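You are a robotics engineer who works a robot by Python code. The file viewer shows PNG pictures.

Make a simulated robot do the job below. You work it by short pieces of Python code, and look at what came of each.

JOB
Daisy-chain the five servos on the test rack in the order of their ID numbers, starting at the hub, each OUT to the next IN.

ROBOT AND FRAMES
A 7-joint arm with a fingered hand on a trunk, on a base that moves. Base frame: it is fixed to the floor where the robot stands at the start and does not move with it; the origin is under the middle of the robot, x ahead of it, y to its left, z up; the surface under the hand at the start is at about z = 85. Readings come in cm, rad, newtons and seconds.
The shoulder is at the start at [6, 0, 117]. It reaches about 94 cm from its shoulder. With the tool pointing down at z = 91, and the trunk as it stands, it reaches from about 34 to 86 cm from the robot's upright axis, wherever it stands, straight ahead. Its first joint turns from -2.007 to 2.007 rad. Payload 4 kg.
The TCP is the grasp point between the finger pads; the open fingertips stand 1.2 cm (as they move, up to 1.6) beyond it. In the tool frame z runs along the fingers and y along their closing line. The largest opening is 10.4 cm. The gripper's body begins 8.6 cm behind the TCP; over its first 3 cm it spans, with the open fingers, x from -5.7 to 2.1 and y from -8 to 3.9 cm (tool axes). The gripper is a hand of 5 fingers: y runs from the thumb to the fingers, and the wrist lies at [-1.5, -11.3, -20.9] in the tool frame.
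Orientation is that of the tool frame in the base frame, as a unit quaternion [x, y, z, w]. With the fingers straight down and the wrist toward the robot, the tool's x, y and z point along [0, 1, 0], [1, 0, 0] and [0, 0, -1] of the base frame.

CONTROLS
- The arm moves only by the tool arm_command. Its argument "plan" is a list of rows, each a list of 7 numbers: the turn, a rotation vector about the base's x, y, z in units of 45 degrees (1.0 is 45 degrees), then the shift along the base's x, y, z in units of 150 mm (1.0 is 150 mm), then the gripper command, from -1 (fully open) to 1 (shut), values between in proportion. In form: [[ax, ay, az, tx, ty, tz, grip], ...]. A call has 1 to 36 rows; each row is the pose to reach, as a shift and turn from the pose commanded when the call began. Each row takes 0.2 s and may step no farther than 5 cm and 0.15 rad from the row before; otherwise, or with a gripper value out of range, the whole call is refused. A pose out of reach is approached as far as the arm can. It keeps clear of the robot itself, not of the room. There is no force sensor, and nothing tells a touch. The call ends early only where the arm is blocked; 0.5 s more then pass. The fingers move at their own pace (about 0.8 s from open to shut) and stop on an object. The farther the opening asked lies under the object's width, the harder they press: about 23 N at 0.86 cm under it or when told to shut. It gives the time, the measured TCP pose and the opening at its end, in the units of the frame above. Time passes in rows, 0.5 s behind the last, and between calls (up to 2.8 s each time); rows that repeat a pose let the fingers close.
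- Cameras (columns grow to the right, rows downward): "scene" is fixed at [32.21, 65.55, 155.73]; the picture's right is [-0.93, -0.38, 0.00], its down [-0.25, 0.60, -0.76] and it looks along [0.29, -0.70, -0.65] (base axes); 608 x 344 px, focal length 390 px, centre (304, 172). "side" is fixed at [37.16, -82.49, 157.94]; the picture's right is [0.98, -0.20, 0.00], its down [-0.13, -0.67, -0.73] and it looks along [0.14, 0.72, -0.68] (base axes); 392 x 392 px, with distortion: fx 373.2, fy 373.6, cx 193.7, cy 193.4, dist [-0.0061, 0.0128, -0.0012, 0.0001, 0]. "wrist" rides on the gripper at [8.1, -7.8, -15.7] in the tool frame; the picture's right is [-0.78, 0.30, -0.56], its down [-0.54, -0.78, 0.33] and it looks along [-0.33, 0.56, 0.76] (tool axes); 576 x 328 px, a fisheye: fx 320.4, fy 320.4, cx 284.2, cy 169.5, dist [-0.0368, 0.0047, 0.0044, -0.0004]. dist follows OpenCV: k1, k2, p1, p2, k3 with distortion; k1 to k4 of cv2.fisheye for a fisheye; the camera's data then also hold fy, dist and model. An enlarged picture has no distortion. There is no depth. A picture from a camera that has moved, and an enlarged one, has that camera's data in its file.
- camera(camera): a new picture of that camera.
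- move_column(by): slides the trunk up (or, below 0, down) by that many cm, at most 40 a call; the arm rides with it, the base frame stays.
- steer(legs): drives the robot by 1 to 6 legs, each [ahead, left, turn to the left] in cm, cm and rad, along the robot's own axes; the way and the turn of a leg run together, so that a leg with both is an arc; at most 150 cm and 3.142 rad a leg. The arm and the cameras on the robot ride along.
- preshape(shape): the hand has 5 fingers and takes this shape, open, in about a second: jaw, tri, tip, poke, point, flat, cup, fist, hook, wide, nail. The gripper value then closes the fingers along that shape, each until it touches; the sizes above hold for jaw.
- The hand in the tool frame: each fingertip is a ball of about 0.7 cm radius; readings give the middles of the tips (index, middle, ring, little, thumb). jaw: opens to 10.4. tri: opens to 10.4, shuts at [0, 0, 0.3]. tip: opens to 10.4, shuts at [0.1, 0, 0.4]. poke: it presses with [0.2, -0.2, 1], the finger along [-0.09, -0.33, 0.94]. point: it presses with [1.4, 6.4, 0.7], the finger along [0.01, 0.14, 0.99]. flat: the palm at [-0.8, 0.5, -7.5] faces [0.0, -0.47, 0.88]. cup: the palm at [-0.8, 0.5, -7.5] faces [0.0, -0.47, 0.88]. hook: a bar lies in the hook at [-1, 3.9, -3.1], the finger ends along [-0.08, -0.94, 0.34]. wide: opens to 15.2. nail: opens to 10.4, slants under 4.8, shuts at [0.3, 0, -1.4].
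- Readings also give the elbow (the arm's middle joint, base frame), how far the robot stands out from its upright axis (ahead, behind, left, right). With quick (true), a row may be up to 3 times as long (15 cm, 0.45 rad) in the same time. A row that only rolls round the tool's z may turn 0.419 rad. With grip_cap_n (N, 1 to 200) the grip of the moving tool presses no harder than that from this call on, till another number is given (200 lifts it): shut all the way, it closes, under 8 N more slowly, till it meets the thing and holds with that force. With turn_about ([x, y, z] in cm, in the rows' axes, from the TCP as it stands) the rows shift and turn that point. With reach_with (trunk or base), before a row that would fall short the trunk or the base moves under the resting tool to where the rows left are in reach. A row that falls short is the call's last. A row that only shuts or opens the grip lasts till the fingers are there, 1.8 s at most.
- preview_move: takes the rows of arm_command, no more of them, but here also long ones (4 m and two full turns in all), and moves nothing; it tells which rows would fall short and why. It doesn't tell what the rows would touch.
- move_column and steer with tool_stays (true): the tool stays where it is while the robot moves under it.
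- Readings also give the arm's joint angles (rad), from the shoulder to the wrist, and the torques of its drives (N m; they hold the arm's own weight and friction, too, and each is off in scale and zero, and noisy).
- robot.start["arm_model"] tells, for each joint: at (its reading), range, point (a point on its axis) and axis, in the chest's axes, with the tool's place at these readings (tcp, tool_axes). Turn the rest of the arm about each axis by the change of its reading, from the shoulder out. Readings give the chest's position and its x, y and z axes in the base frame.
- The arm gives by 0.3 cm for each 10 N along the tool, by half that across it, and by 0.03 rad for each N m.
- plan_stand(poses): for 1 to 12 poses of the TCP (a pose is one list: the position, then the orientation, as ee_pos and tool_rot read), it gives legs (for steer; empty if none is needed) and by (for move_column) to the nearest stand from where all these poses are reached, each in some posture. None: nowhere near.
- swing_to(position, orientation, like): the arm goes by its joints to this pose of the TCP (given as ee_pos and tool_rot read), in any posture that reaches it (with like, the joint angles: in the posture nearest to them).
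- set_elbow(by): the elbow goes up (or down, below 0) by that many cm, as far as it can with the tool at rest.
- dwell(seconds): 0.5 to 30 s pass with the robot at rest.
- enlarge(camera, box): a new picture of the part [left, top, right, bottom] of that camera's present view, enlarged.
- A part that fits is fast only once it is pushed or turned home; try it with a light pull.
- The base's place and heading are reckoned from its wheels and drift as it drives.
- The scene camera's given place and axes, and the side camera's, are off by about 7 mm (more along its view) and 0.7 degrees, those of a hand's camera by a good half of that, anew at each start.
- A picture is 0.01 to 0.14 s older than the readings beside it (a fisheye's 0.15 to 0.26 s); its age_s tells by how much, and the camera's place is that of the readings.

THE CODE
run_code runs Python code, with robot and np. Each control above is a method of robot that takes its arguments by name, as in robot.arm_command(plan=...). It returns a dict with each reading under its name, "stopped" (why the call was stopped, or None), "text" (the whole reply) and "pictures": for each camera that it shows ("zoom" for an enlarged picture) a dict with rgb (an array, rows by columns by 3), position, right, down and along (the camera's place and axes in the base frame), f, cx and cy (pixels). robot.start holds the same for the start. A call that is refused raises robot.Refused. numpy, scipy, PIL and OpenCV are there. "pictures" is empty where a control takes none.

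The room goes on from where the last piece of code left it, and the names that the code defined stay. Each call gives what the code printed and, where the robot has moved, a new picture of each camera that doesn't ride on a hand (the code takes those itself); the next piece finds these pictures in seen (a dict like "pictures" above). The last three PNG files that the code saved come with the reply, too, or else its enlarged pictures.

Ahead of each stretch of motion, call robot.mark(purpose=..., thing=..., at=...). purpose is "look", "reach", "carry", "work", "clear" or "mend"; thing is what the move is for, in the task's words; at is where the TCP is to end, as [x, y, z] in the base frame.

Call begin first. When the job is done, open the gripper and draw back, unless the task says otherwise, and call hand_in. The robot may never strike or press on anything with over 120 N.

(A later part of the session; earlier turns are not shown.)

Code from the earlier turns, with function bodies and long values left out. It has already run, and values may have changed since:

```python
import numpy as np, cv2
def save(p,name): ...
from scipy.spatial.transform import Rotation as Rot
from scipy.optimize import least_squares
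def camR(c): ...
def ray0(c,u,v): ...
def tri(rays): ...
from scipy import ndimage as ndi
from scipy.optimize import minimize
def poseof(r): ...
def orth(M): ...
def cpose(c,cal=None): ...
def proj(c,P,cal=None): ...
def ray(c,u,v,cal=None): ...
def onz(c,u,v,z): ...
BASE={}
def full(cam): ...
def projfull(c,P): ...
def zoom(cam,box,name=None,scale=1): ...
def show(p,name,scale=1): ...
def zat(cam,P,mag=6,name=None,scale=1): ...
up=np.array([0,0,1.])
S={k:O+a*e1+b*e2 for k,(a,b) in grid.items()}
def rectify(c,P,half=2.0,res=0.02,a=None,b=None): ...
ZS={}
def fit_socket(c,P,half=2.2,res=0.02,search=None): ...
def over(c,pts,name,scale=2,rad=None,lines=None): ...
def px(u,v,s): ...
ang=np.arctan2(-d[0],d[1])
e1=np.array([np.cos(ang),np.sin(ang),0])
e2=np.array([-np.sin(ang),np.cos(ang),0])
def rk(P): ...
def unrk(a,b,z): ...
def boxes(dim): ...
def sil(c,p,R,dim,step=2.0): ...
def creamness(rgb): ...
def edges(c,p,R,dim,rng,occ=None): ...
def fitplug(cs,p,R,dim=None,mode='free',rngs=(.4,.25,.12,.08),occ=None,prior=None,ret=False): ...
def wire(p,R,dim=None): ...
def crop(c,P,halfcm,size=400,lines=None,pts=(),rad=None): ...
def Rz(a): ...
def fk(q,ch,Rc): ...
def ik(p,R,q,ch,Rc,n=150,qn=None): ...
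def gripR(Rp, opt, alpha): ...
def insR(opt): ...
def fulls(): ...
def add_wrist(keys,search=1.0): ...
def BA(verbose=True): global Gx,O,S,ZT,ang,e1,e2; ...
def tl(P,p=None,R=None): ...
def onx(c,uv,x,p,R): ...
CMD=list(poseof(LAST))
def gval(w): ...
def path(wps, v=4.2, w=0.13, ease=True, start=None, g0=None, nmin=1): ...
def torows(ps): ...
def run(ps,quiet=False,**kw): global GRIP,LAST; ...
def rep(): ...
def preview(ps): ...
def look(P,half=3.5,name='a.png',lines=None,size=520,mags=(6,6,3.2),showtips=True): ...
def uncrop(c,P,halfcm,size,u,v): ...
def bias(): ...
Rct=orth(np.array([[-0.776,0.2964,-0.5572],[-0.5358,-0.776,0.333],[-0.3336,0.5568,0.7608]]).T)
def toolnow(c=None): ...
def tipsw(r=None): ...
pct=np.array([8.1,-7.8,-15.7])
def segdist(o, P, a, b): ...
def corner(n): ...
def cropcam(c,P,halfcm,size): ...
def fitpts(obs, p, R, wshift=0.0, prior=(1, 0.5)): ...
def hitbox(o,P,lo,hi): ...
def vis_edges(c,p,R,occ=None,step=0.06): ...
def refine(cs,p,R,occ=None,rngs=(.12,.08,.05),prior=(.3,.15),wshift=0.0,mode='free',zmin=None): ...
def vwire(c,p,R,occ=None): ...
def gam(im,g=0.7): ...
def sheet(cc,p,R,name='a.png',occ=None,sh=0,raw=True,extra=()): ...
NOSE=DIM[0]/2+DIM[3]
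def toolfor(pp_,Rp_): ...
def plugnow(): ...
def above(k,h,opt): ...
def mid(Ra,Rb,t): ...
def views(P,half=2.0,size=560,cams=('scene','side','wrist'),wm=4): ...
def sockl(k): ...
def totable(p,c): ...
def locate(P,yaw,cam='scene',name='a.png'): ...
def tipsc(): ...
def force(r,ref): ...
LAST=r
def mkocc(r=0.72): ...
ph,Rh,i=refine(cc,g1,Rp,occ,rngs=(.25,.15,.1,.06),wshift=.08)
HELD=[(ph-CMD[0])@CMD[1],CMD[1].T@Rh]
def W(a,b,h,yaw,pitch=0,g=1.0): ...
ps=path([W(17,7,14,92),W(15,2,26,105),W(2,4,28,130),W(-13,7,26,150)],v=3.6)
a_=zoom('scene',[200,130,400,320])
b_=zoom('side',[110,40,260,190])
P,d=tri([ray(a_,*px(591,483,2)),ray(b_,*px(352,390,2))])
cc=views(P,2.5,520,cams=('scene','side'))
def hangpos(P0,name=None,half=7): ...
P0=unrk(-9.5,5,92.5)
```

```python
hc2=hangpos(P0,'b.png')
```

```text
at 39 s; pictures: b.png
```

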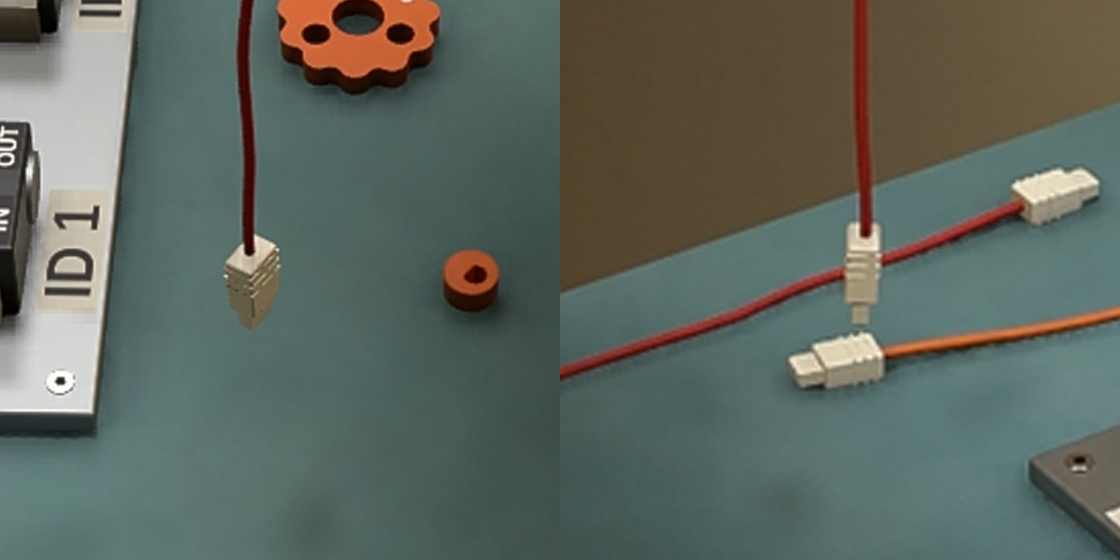

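```python
pt,Rt=toolfor(*above('1in',1.0,'A'))
ps=path([W(-18.3,7.6,21.5,150),W(-17.0,7.0,19.3,148)],v=2.2)
ps+=path([W(-12,5.2,17,120,5),W(-6.5,2.8,13.5,92,30),W(-1.5,0.6,9.0,90,72),(pt,Rt,1.0)],start=ps[-1][:2],w=.125,v=2.5); print(len(ps)); preview(ps)
robot.mark(purpose='carry',thing='red cable plug to ID 1 IN',at=pt.tolist())
run(ps)
pn,Rn=plugnow(); cc=views(pn-up*1,2.5,520,wm=3.7); sheet(cc,pn,Rn,occ=mkocc(),extra=sockl('1in'))
show(BASE['wrist'],'b.png',2)
```

```text
25
every row is in reach
fingertips at the last pose, as now bent (base frame): [[65.6, 19.0, 91.7], [63.2, 21.7, 95.0], [63.0, 21.4, 96.7], [62.8, 21.2, 98.0], [63.4, 18.3, 91.8]]
t 44.4 tcp [ 0.314 -0.699 91.4  ] err [-0.006 -0.012  0.069] rot [-0.08  0.01 -0.22] w 0.54 tips [0.43, 0.77, -1.41] [0.29, -1.41, -1.36] 
 q [-0.949, 1.112, -0.469, 1.752, 1.881, -0.848, -1.632] tau [-0.26, -21.44, -5.32, -1.91, -0.61, -0.68, 0.1] elbow [-29.  20. 133.]
["joints allow a turn about the tool's z of: [2.269, -1.047]"]
at 44 s; pictures: scene, side, a.png, b.png
```

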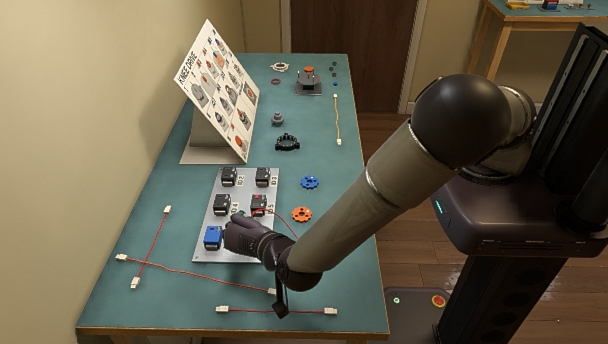

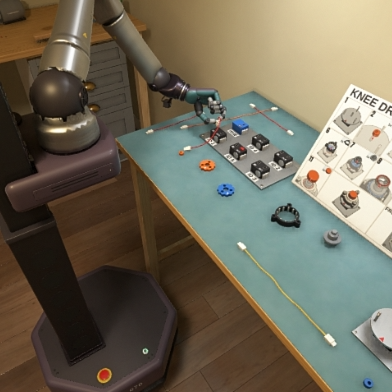

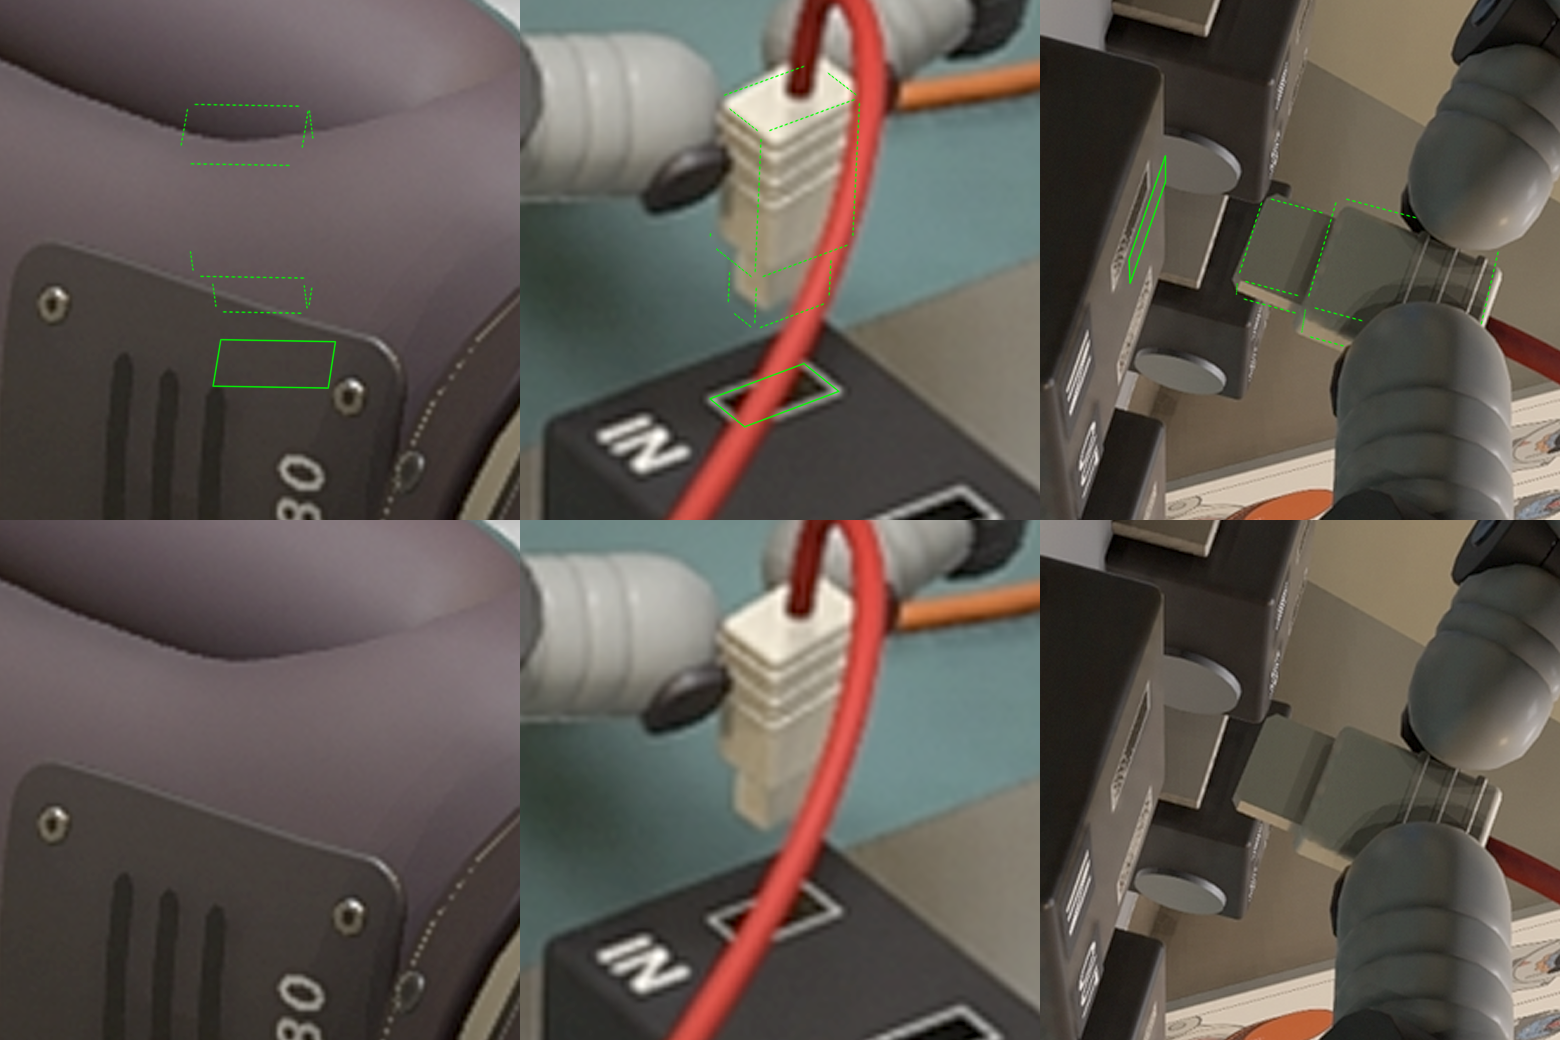

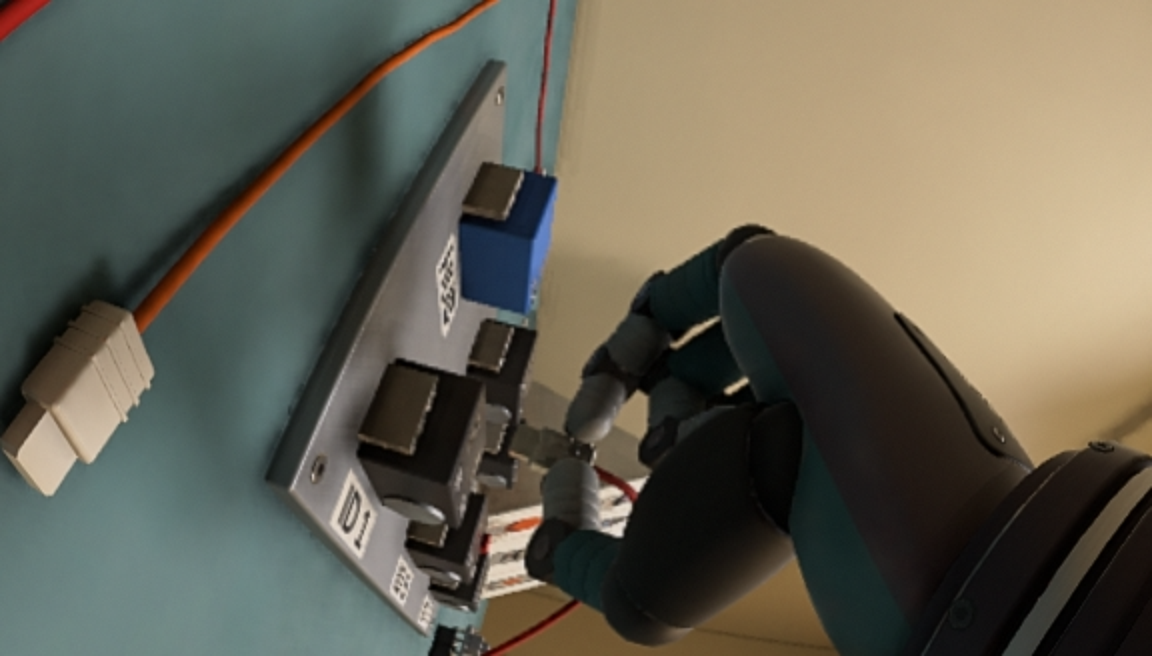

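```python
def wristfix(c,keys,rng=.35,use=None):
    # shift the wrist camera's place (across its sight line) so that the socket outlines fit
    im=cv2.cvtColor(c['rgb'],cv2.COLOR_RGB2GRAY).astype(np.float32); o,Rc=cpose(c)
    ppc=c['f']/((S[keys[0]]-o)@Rc[:,2]); rid=-ndi.gaussian_laplace(im,0.028*ppc)
    X=np.array([a+(b-a)*t for k in keys for j,(a,b) in enumerate(sockl(k)) for t in np.linspace(.03,.97,14 if j%2==0 else 22)])
    d=(S[keys[0]]-o); d/=np.linalg.norm(d); u=np.cross(d,Rc[:,1]); u/=np.linalg.norm(u); v=np.cross(d,u)
    def f(x):
        q=proj(c,X+x[0]*u+x[1]*v); return -np.clip(ndi.map_coordinates(rid,[q[:,1],q[:,0]],order=1),-lim,lim).mean()
    lim=np.percentile(rid,99); gs=np.arange(-rng,rng+.001,.02); best=min(((f((a,b)),a,b) for a in gs for b in gs))
    x=minimize(f,best[1:],method='Nelder-Mead',options=dict(initial_simplex=np.array(best[1:])+np.array([[0,0],[.01,0],[0,.01]]))).x
    sh=x[0]*u+x[1]*v; c['position']=np.array(c['position'])-sh; print('wrist shift',sh,'score',round(-f(x)/lim,2)); return sh
def report(k,p,R,opt):
    tip=p+R[:,0]*NOSE; d=tip-S[k]; rv=np.degrees(Rot.from_matrix(R@insR(opt).T).as_rotvec())
    print('nose tip a,b,h',np.array([d@e1,d@e2,d[2]]),'rot about a,b,z',np.array([rv@e1,rv@e2,rv[2]]).round(1))
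cc=views(pn-up*1,2.2,700,cams=('side','wrist'),wm=4.2); wristfix(cc[1],['1in'])
show(np.hstack([over(dict(c,rgb=gam(c['rgb'])),(),None,1,None,sockl('1in')) for c in cc]),'a.png')
zoom('side',[160,110,240,190],'b.png',2)
```

```text
wrist shift [-0.078 -0.051 -0.13 ] score 0.08
at 45 s; pictures: a.png, b.png
```

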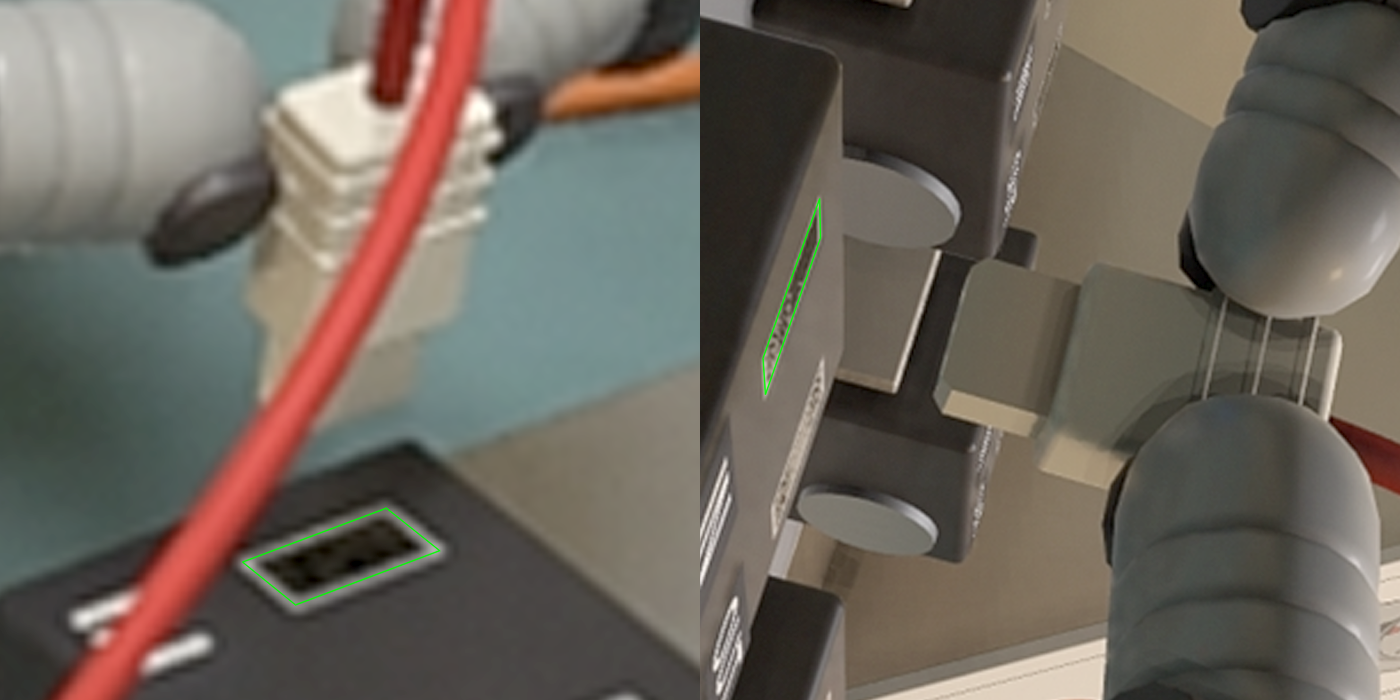

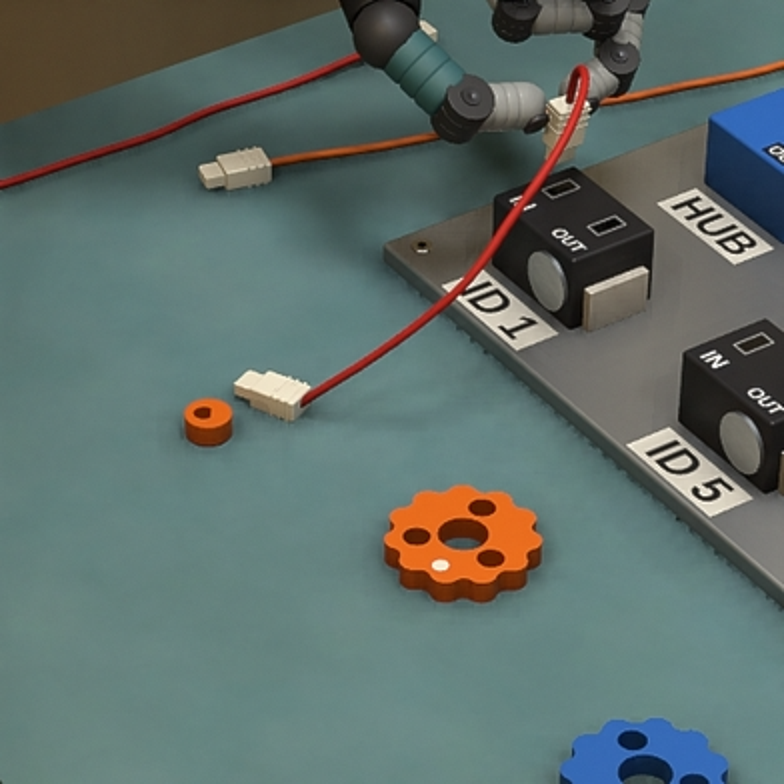

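```python
ph,Rh,i=fitpts([(cc[0],{'r--':(497,107),'r+-':(335,168),'f++':(247,303),'f--':(462,312),'n++':(258,398),'n+-':(298,428),'n--':(412,392),'c':(390,100)}),(cc[1],{'n-+':(275,260),'n++':(233,394),'n+-':(238,412),'f-+':(392,265),'f++':(340,435),'f+-':(338,470),'r-+':(638,333)})],pn,Rn); print(i)
report('1in',ph,Rh,'A'); occ=mkocc()
ph,Rh,i=refine(cc,ph,Rh,occ,rngs=(.08,.05,.04)); print(i); report('1in',ph,Rh,'A')
sheet(cc,ph,Rh,occ=occ,raw=False,extra=sockl('1in'))
```

```text
{'res': array([-0.02,  0.01,  0.09, -0.04, -0.03,  0.02, -0.03,  0.04,  0.01,  0.03,  0.01,  0.08, -0.02,  0.05, -0.02, -0.  ,  0.04,  0.  ,  0.08, -0.02, -0.01,
       -0.  ,  0.03, -0.01,  0.09, -0.01, -0.02, -0.  ,  0.03, -0.  ]), 'shift': array([0., 0., 0.])}
nose tip a,b,h [-0.019  0.12   1.069] rot about a,b,z [7.  2.1 2.2]
{'n': [155, 124], 'med': 0.007, 'shift': array([0., 0., 0.])}
nose tip a,b,h [-0.024  0.143  1.036] rot about a,b,z [6.7 3.2 3.1]
at 45 s; pictures: a.png
```

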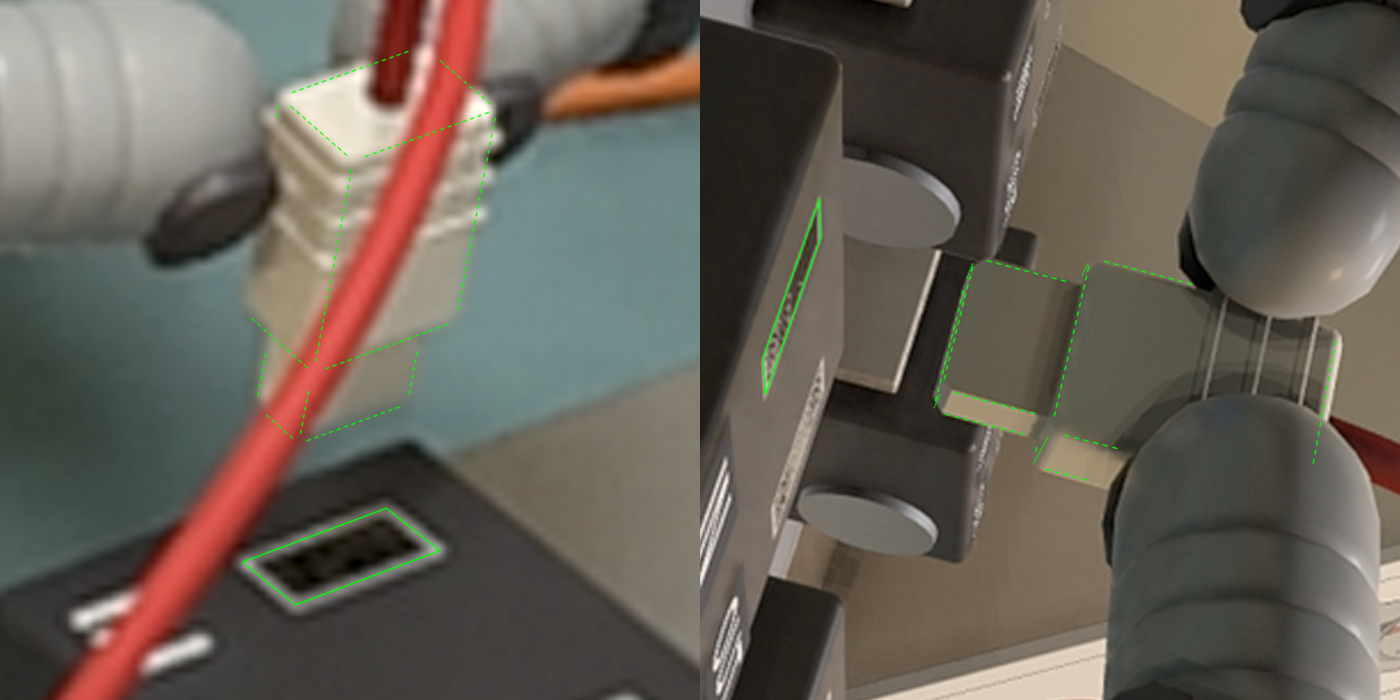

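```python
p,R=toolnow(); oc,Rc_=cpose(BASE['wrist']); print('cam',rk(oc))
def cambox(p,R,hx=1.25,hy=1.25,z0=-2.7,z1=-0.1):
    Rw=R@Rct; o=p+R@pct
    return np.array([o+Rw@[sx*hx,sy*hy,z] for sx in(-1,1) for sy in (-1,1) for z in (z0,z1)])
def boxl(V): return [(V[i],V[j]) for i in range(8) for j in range(i) if bin(i^j).count('1')==1]
V=cambox(p,R); print(rk(V))
cs=views(V.mean(0),4.5,700,cams=('scene','side')); show(np.hstack([over(dict(c,rgb=gam(c['rgb'],.6)),(),None,1,None,boxl(V)) for c in cs]),'a.png')
```

```text
cam [-7.272 17.187 91.171]
[[-7.896 19.922 89.986]
 [-6.487 17.74  89.871]
 [-9.913 18.587 90.616]
 [-8.505 16.405 90.501]
 [-7.308 20.175 92.402]
 [-5.9   17.992 92.288]
 [-9.326 18.839 93.032]
 [-7.917 16.657 92.918]]
at 45 s; pictures: a.png
```

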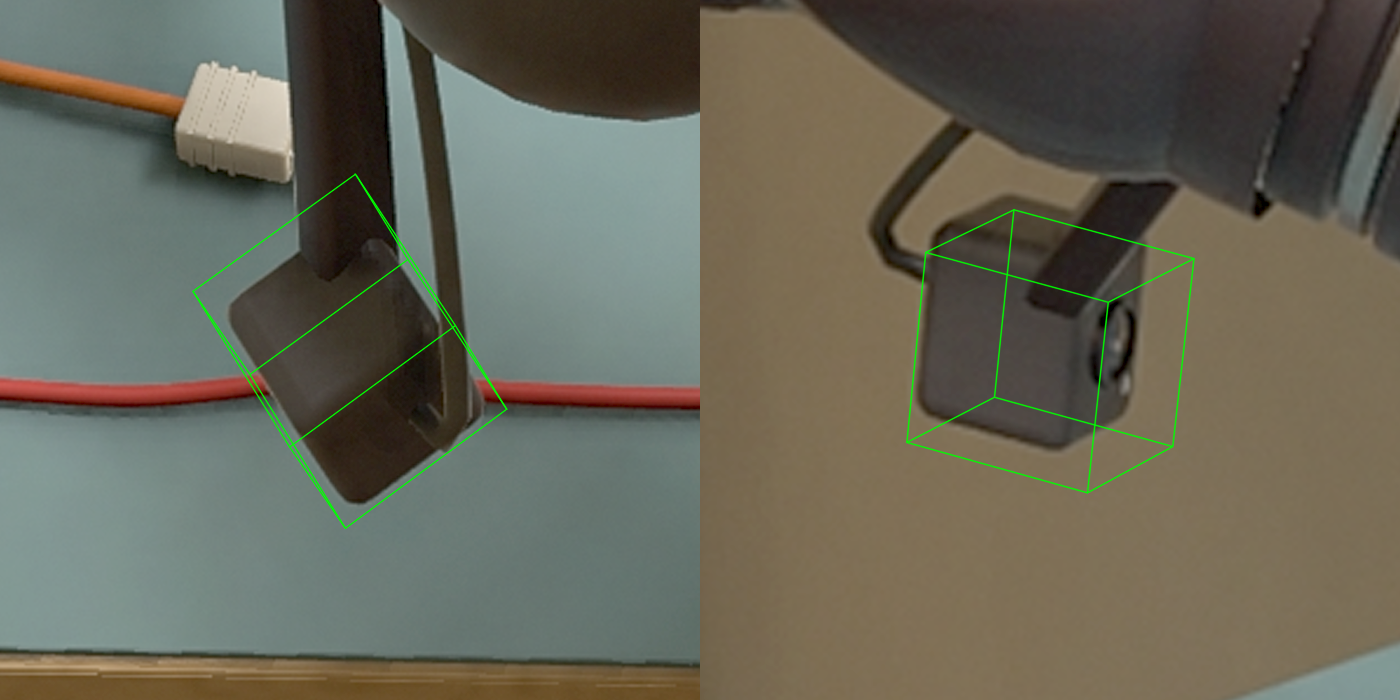

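```python
def cambox(p,R,hx=1.12,hy=1.12,z0=-2.6,z1=-0.3):
    Rw=R@Rct; o=p+R@pct
    return np.array([o+Rw@[sx*hx,sy*hy,z] for sx in(-1,1) for sy in (-1,1) for z in (z0,z1)])
def sethel(ph,Rh): HELD[0]=(ph-CMD[0])@CMD[1]; HELD[1]=CMD[1].T@Rh
def aim(k,h,opt,tilt=(0,0,0),off=(0,0)):
    Rp_=Rot.from_rotvec(np.radians(tilt[0])*e1+np.radians(tilt[1])*e2+np.radians(tilt[2])*up).as_matrix()@insR(opt)
    return toolfor(S[k]+up*h+off[0]*e1+off[1]*e2-Rp_[:,0]*NOSE,Rp_)
sethel(ph,Rh); pt,Rt=aim('1in',.25,'A',(1.5,0.5,0.5))
robot.mark(purpose='work',thing='red cable plug into ID 1 IN',at=(pt-up*.95).tolist())
run(path([(pt,Rt,1.0)],nmin=3))
def measure(k,opt,cams=('side','wrist'),init=None,rngs=(.15,.1,.06,.04),fix=True,size=700,raw=False,zmin=None,half=2.0):
    pn,Rn=init or plugnow(); cc=views((pn+S[k])/2+up*.2,half,size,cams=cams,wm=4.4)
    for c in cc:
        if c['name']=='wrist' and fix: wristfix(c,[k])
    occ=mkocc(); ph,Rh,i=refine(cc,pn,Rn,occ,rngs=rngs,zmin=S[k][2]+.03); print(i); report(k,ph,Rh,opt)
    sheet(cc,ph,Rh,occ=occ,raw=raw,extra=sockl(k)); return ph,Rh,cc
ph,Rh,cc=measure('1in','A',raw=True)
```

```text
t 45.8 tcp [ 0.219 -0.694 90.77 ] err [-0.011 -0.004  0.143] rot [-0.04  0.25  0.34] w 0.49 tips [0.53, 0.97, -1.29] [0.22, -1.3, -1.48] 
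 q [-0.962, 1.194, -0.463, 1.688, 1.925, -0.956, -1.632] tau [-0.58, -22.23, -5.6, -1.59, -0.5, -0.76, 0.09] elbow [-28.  21. 130.]
["joints allow a turn about the tool's z of: [1.92, -1.047]"]
wrist shift [ 0.205  0.188 -0.337] score -0.0
{'n': [167, 57], 'med': 0.005, 'shift': array([0., 0., 0.])}
nose tip a,b,h [0.146 0.208 0.244] rot about a,b,z [ 3.2  0.  -4.3]
at 46 s; pictures: scene, side, a.png
```

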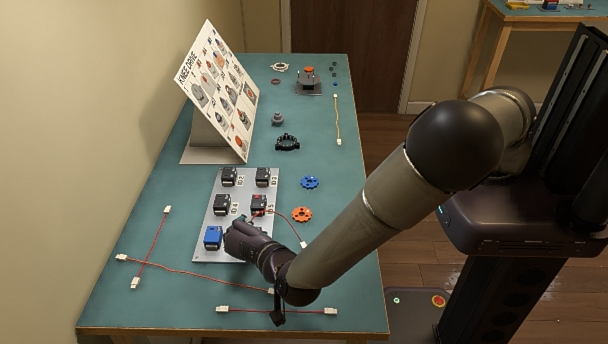

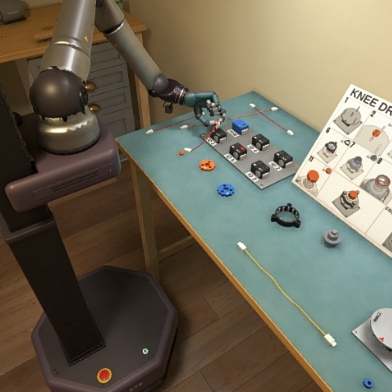

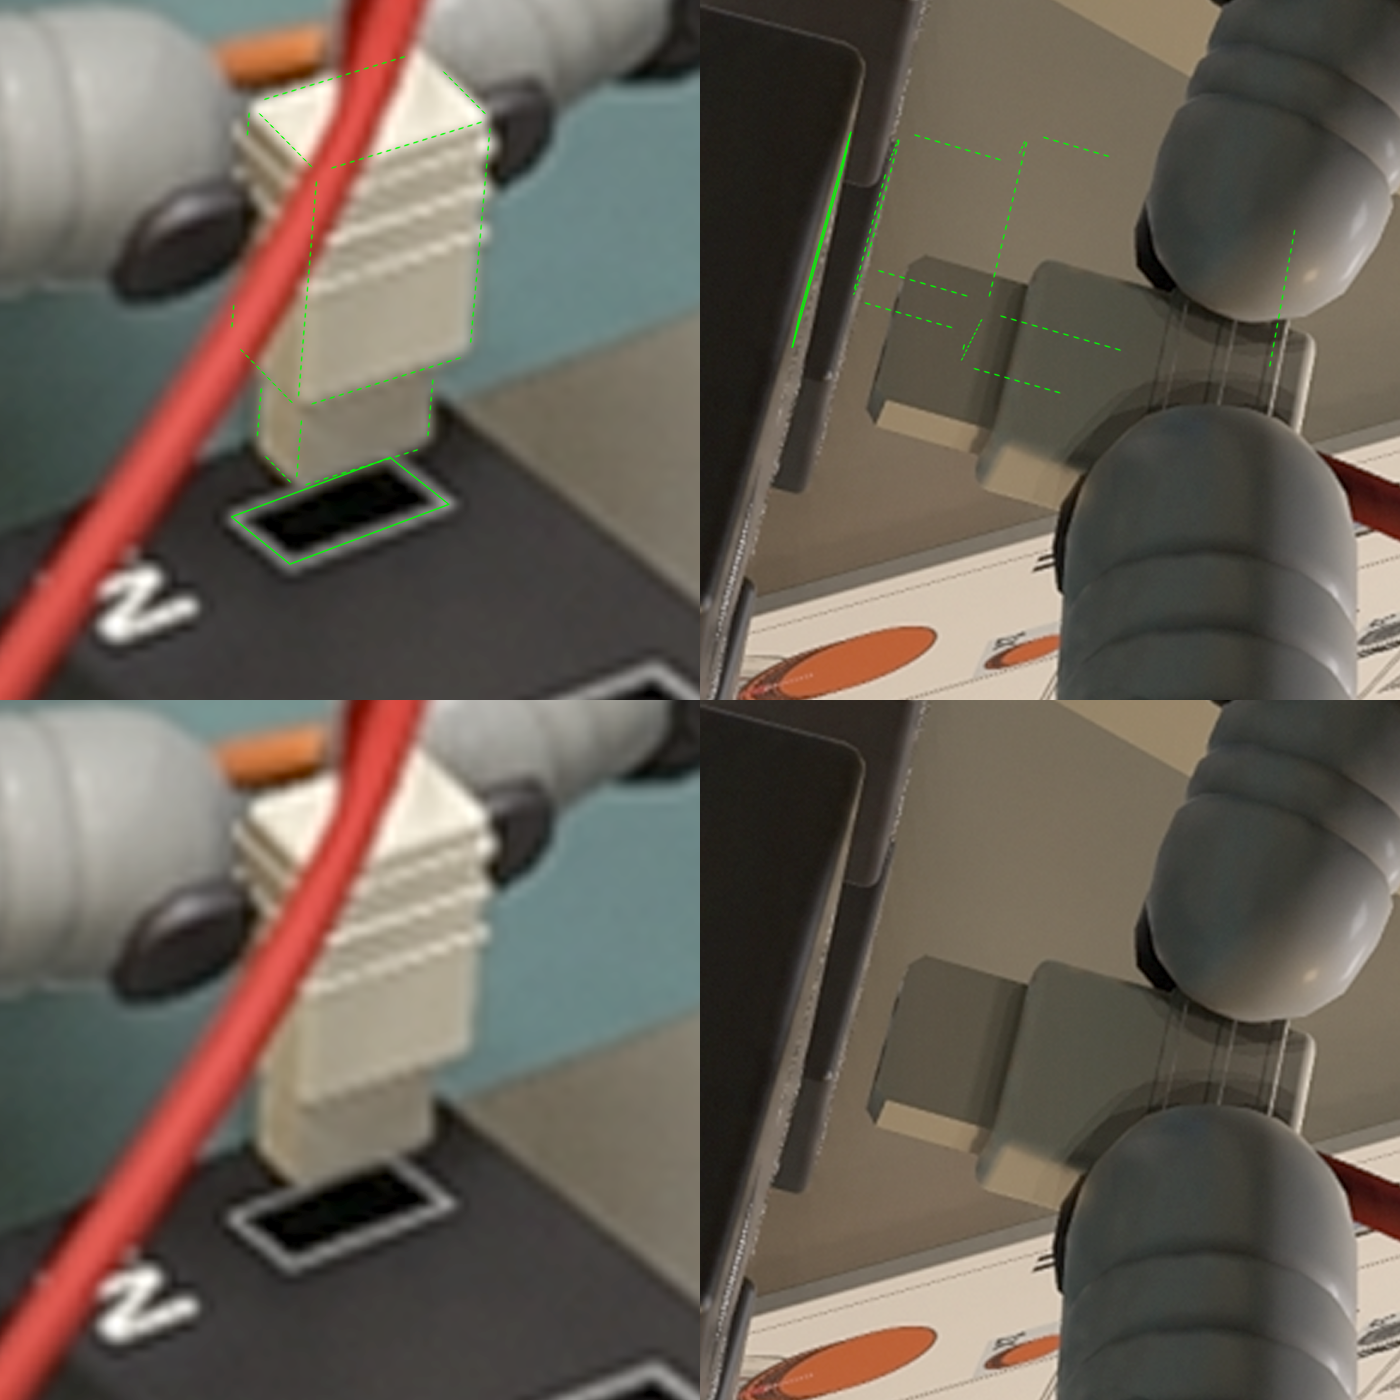

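```python
SV={'1':(0,0),'5':(0,-10.5),'3':(0,-21),'h':(9,0),'4':(9,-10.5),'2':(9,-21)}
SB=np.array([-2.2,1.2,-3.6,1.0])
def svedges(key,o,SB_=None,e=0.035):
    a0,a1,b0,b1=SB if SB_ is None else SB_; da,db=SV[key]; zt=S['1in'][2]; zb=zt-1.2
    lo=np.array([a0+da,b0+db,zb-1]); hi=np.array([a1+da,b1+db,zt]); ol=rk(o); out=[]
    for ax in range(3):
        j,k=[i for i in range(3) if i!=ax]
        for sj in (-1,1):
            for sk in (-1,1):
                if ax!=2 and sk<0: continue
                X=np.zeros(3); X[j]=(hi if sj>0 else lo)[j]; X[k]=(hi if sk>0 else lo)[k]
                fj=sj*(ol[j]-X[j])>0; fk_=sk*(ol[k]-X[k])>0
                if not(fj or fk_): continue
                X[j]-=sj*e; X[k]-=sk*e
                for s in np.arange((zb if ax==2 else lo[ax]+.2),hi[ax]-.19,.08):
                    Y=X.copy(); Y[ax]=s; out.append((unrk(*Y),[e1,e2,up][ax],fj!=fk_))
    return out
def svl(key,c): return [(X-d*.02,X+d*.02) for X,d,s in svedges(key,cpose(c)[0])]
def edgesearch(c,X,Dx,rg):
    if 'lab' not in c: c['lab']=ndi.gaussian_filter(cv2.cvtColor(c['rgb'].astype(np.float32)/255,cv2.COLOR_RGB2Lab),(0.7*c.get('s',1),0.7*c.get('s',1),0))
    q=proj(c,X); d=proj(c,X+.01*Dx)-q; d/=np.linalg.norm(d,axis=1)[:,None]; N=np.c_[d[:,1],-d[:,0]]
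    o,Rc=cpose(c); ppc=c['f']/((X-o)@Rc[:,2]); h,w=c['rgb'].shape[:2]
    ts=np.arange(-rg-.03,rg+.0301,.005); pts=q[:,None]+ts[None,:,None]*ppc[:,None,None]*N[:,None]
    pr=np.stack([ndi.map_coordinates(c['lab'][...,k],[pts[...,1],pts[...,0]],order=1,mode='nearest') for k in range(3)],-1)
    g=pr[:,12:]-pr[:,:-12]; tt=ts[6:-6]; sc=np.sqrt((.6*g[...,0])**2+g[...,1]**2+g[...,2]**2)
    m=(sc*np.exp(-.5*(tt/rg)**2)).argmax(1); best=sc[np.arange(len(m)),m]
    ok=(best>1.5)&(m>0)&(m<len(tt)-1)&(q[:,0]>5)&(q[:,0]<w-5)&(q[:,1]>5)&(q[:,1]<h-5)
    return ok,q+(tt[m]*ppc)[:,None]*N,N,ppc
cams_=[(ZS['scene','1in'],'1'),(ZS['side','1in'],'1'),(ZS['scene','5in'],'5'),(ZS['side','3in'],'3'),(ZS['scene','hub'],'h'),(ZS['side','hub'],'h'),(ZS['scene','4in'],'4')]
for rg in (.2,.1,.06):
    dat=[]
    for c,k in cams_:
        E_=svedges(k,cpose(c)[0]); X=np.array([x[0] for x in E_]); ok,Q,N,ppc=edgesearch(c,X,np.array([x[1] for x in E_]),rg); ok&=np.array([x[2] for x in E_])
        h_=1e-3; Jx=[]
        for j in range(4):
            # a side moves its own edges
            r_=rk(X); ref_=SB[j]+SV[k][j//2]; on=np.abs(r_[:,j//2]-ref_)<.05
            Jx.append(((proj(c,X+on[:,None]*h_*[e1,e2][j//2])-proj(c,X))*N).sum(1)/ppc/h_)
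        dat.append((np.array(Jx).T[ok],(((Q-proj(c,X))*N).sum(1)/ppc)[ok]))
    Jx=np.vstack([d[0] for d in dat]); y=np.concatenate([d[1] for d in dat])
    SB=SB+least_squares(lambda x:(Jx@x-y)/.02,np.zeros(4),loss='cauchy').x; print(SB)
def wristfix2(c,keys,rngs=(.3,.15,.08,.05)):
    tot=np.zeros(3)
    for rg in rngs:
        E_=[x for k in keys for x in svedges(k,cpose(c)[0]) if x[2]]; X=np.array([x[0] for x in E_]); ok,Q,N,ppc=edgesearch(c,X,np.array([x[1] for x in E_]),rg)
        o=least_squares(lambda x:np.r_[(((proj(c,X+x)-Q)*N).sum(1)/ppc/.02)[ok],(tot+x)/.03],np.zeros(3),loss='cauchy'); c['position']=np.array(c['position'])-o.x; tot+=o.x
    print('wrist shift',np.array([tot@e1,tot@e2,tot[2]]),ok.sum(),np.median(np.abs(o.fun))*.02); return tot
pn,Rn=plugnow(); fulls(); cw=zat('wrist',S['1in'],2.6); tot=wristfix2(cw,['1'])
over(dict(cw,rgb=gam(cw['rgb'])),(),'a.png',2,None,svl('1',cw)+vwire(cw,pn,Rn))
```

```text
[-2.119  1.282 -3.568  0.968]
[-2.114  1.284 -3.567  0.966]
[-2.114  1.284 -3.568  0.966]
wrist shift [-0.159 -0.049 -0.067] 99 0.008508854523391233
at 46 s; pictures: a.png
```

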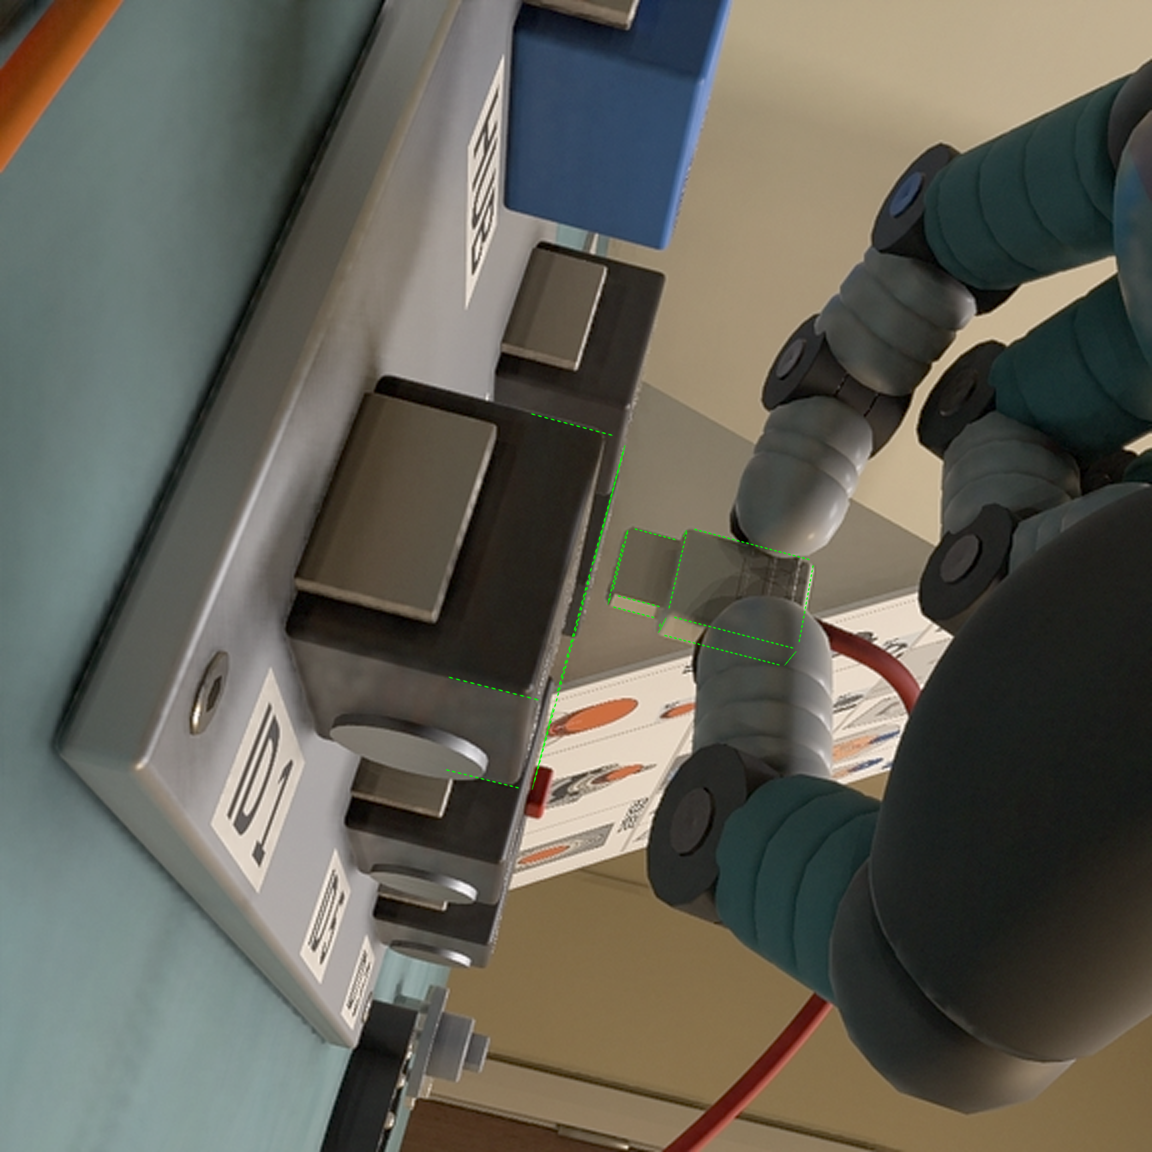

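```python
def svall(c,keys=SV):
    o=cpose(c)[0]; ol=rk(o); out=[]; zt=S['1in'][2]
    bx={k:(np.array([SB[0]+a+.06,SB[2]+b+.06,ZT]),np.array([SB[1]+a-.06,SB[3]+b-.06,zt-.06])) for k,(a,b) in SV.items()}
    for k in keys:
        for X,d,s in svedges(k,o):
            if any(hitbox(ol,rk(X),*bx[j]) for j in SV if j!=k): continue
            out.append((X,d,s,k))
    return out
def wristfix2(c,key,rng=.4,init=None):
    o,Rc=cpose(c); h,w=c['rgb'].shape[:2]; E_=svall(c); X=np.array([x[0] for x in E_]); Dx=np.array([x[1] for x in E_])
    q=proj(c,X); ok=((X-o)@Rc[:,2]>3)&(q[:,0]>15)&(q[:,0]<w-15)&(q[:,1]>15)&(q[:,1]<h-15); X,Dx=X[ok],Dx[ok]
    wt=np.array([(1 if x[2] else .4)*(1 if x[3]==key else .35) for x in E_])[ok]
    L=ndi.gaussian_filter(np.log(c['rgb'].astype(np.float32).mean(2)+8),1.0); gx,gy=np.gradient(L,axis=1),np.gradient(L,axis=0)
    d=proj(c,X+.01*Dx)-proj(c,X); d/=np.linalg.norm(d,axis=1)[:,None]; N=np.c_[d[:,1],-d[:,0]]
    dv=unrk(SV[key][0],SV[key][1]-1.3,S['1in'][2])-o; dv/=np.linalg.norm(dv); u=np.cross(dv,Rc[:,1]); u/=np.linalg.norm(u); v=np.cross(dv,u)
    def f(x):
        q=proj(c,X+x[0]*u+x[1]*v); g=ndi.map_coordinates(gx,[q[:,1],q[:,0]],order=1)*N[:,0]+ndi.map_coordinates(gy,[q[:,1],q[:,0]],order=1)*N[:,1]
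        return -(np.minimum(np.abs(g),.08)*wt).sum()/wt.sum()/.08
    gs=np.arange(-rng,rng+.001,.02); best=min(((f((a,b)),a,b) for a in gs for b in gs))
    x=minimize(f,best[1:],method='Nelder-Mead',options=dict(initial_simplex=np.array(best[1:])+np.array([[0,0],[.01,0],[0,.01]]))).x
    sh=x[0]*u+x[1]*v; print('wrist shift',np.array([sh@e1,sh@e2,sh[2]]),'score',round(-f(x),2)); c['position']=np.array(c['position'])-sh; return sh
fulls(); cw=zat('wrist',S['1in'],2.6); sh=wristfix2(cw,'1')
over(dict(cw,rgb=gam(cw['rgb'])),(),'b.png',2,None,[(X-d*.02,X+d*.02) for X,d,s,k in svall(cw)])
SK={'1in':'1','1out':'1','5in':'5','3in':'3','3out':'3','hub':'h','4in':'4','4out':'4','2in':'2','2out':'2'}
def measure(k,opt,cams=('side','wrist'),init=None,rngs=(.15,.1,.06,.04),size=700,raw=False,half=2.0,sh=None,pts=None):
    pn,Rn=init or plugnow(); pn=pn.copy(); cc=views((pn+S[k])/2+up*.2,half,size,cams=cams,wm=4.4)
    for c in cc:
        if c['name']=='wrist':
            if sh is None: sh=wristfix2(zat('wrist',S[k],2.6),SK[k])
            c['position']=np.array(c['position'])-sh
    occ=mkocc()
    if pts: pn,Rn,i=fitpts(list(zip(cc,pts)),pn,Rn); print(i['res']); report(k,pn,Rn,opt); rngs=(.06,.04)
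    else:
        # coarse search over the plug's place
        sc=[]
        for c in cc:
            V=[v for v in vis_edges(c,pn,Rn,occ,.1) if (Rn@v[0]+pn)[2]>S[k][2]+.1]; X=np.array([Rn@v[0]+pn for v in V]); Dx=np.array([Rn[:,v[1]] for v in V])
            L=ndi.gaussian_filter(np.log(c['rgb'].astype(np.float32).mean(2)+8),size/half/2*.03); d=proj(c,X+.01*Dx)-proj(c,X); d/=np.linalg.norm(d,axis=1)[:,None]
            sc.append((c,X,np.c_[d[:,1],-d[:,0]],np.gradient(L,axis=1),np.gradient(L,axis=0)))
        def f(x):
            s=0
            for c,X,N,gx,gy in sc:
                q=proj(c,X+x); g=ndi.map_coordinates(gx,[q[:,1],q[:,0]],order=1)*N[:,0]+ndi.map_coordinates(gy,[q[:,1],q[:,0]],order=1)*N[:,1]; s-=np.minimum(np.abs(g),.012).mean()
            return s
        gs=np.arange(-.4,.41,.05); pn+=min(((f(np.array([a,b,c_])),a,b,c_) for a in gs for b in gs for c_ in gs))[1:]
    ph,Rh,i=refine(cc,pn,Rn,occ,rngs=rngs,zmin=S[k][2]+.03); print(i); report(k,ph,Rh,opt)
    sheet(cc,ph,Rh,occ=occ,raw=raw,extra=sockl(k)); return ph,Rh,cc
ph,Rh,cc=measure('1in','A',sh=sh)
```

```text
wrist shift [-0.174 -0.063 -0.173] score 0.85
{'n': [171, 126], 'med': 0.008, 'shift': array([0., 0., 0.])}
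nose tip a,b,h [-0.004  0.04   0.34 ] rot about a,b,z [ 2.2  1.4 -2. ]
at 46 s; pictures: b.png, a.png
```

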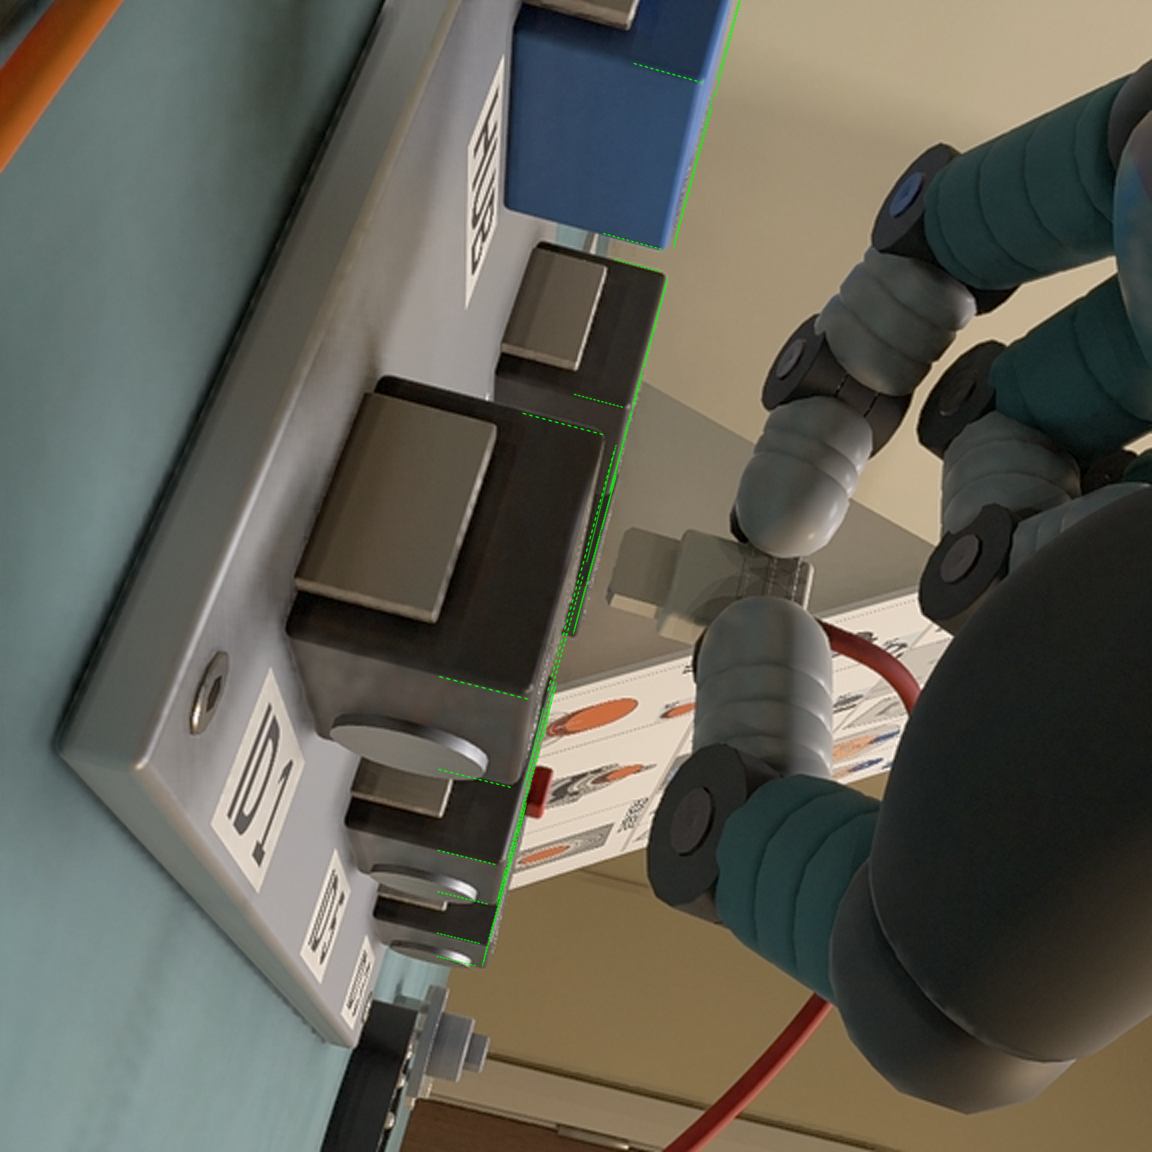

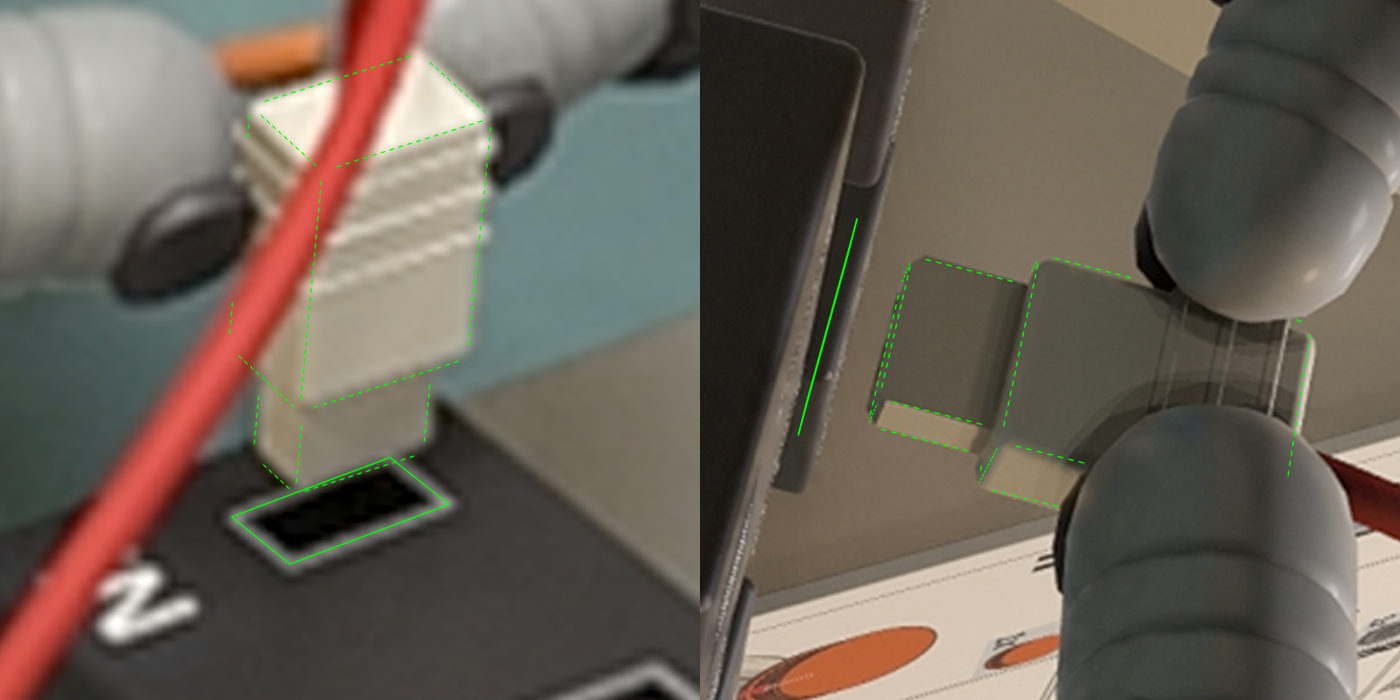

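```python
ref=LAST; p_=CMD[0].copy(); R_=CMD[1]
run([(p_-e2*.04-up*h,R_,1.0) for h in (.25,.45,.65,.85)])
print('F',force(LAST,ref))
```

```text
t 46.8 tcp [ 0.273 -0.64  89.98 ] err [0.042 0.09  0.203] rot [0.12 0.18 0.23] w 0.49 tips [0.53, 0.97, -1.29] [0.19, -1.27, -1.54] 
 q [-0.956, 1.213, -0.457, 1.672, 1.925, -0.96, -1.625] tau [0.28, -20.09, -3.52, -1.6, -0.14, -0.06, 0.2] elbow [-28.  21. 129.]
["joints allow a turn about the tool's z of: [1.92, -1.047]"]
F [-1.2  1.   6.7]
at 47 s; pictures: scene, side
```

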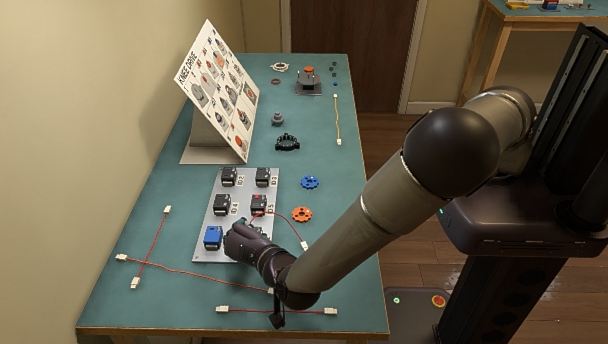

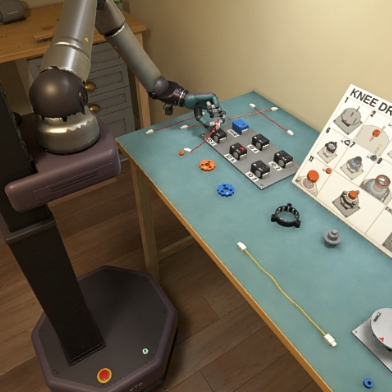

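```python
def peek(k,cams=('side','wrist'),half=2.0,size=700,name='a.png',h=.8):
    cc=views(S[k]+up*h,half,size,cams=cams,wm=4.4); show(np.hstack([gam(c['rgb']) for c in cc]),name); return cc
cc=peek('1in')
```

```text
at 47 s; pictures: a.png
```

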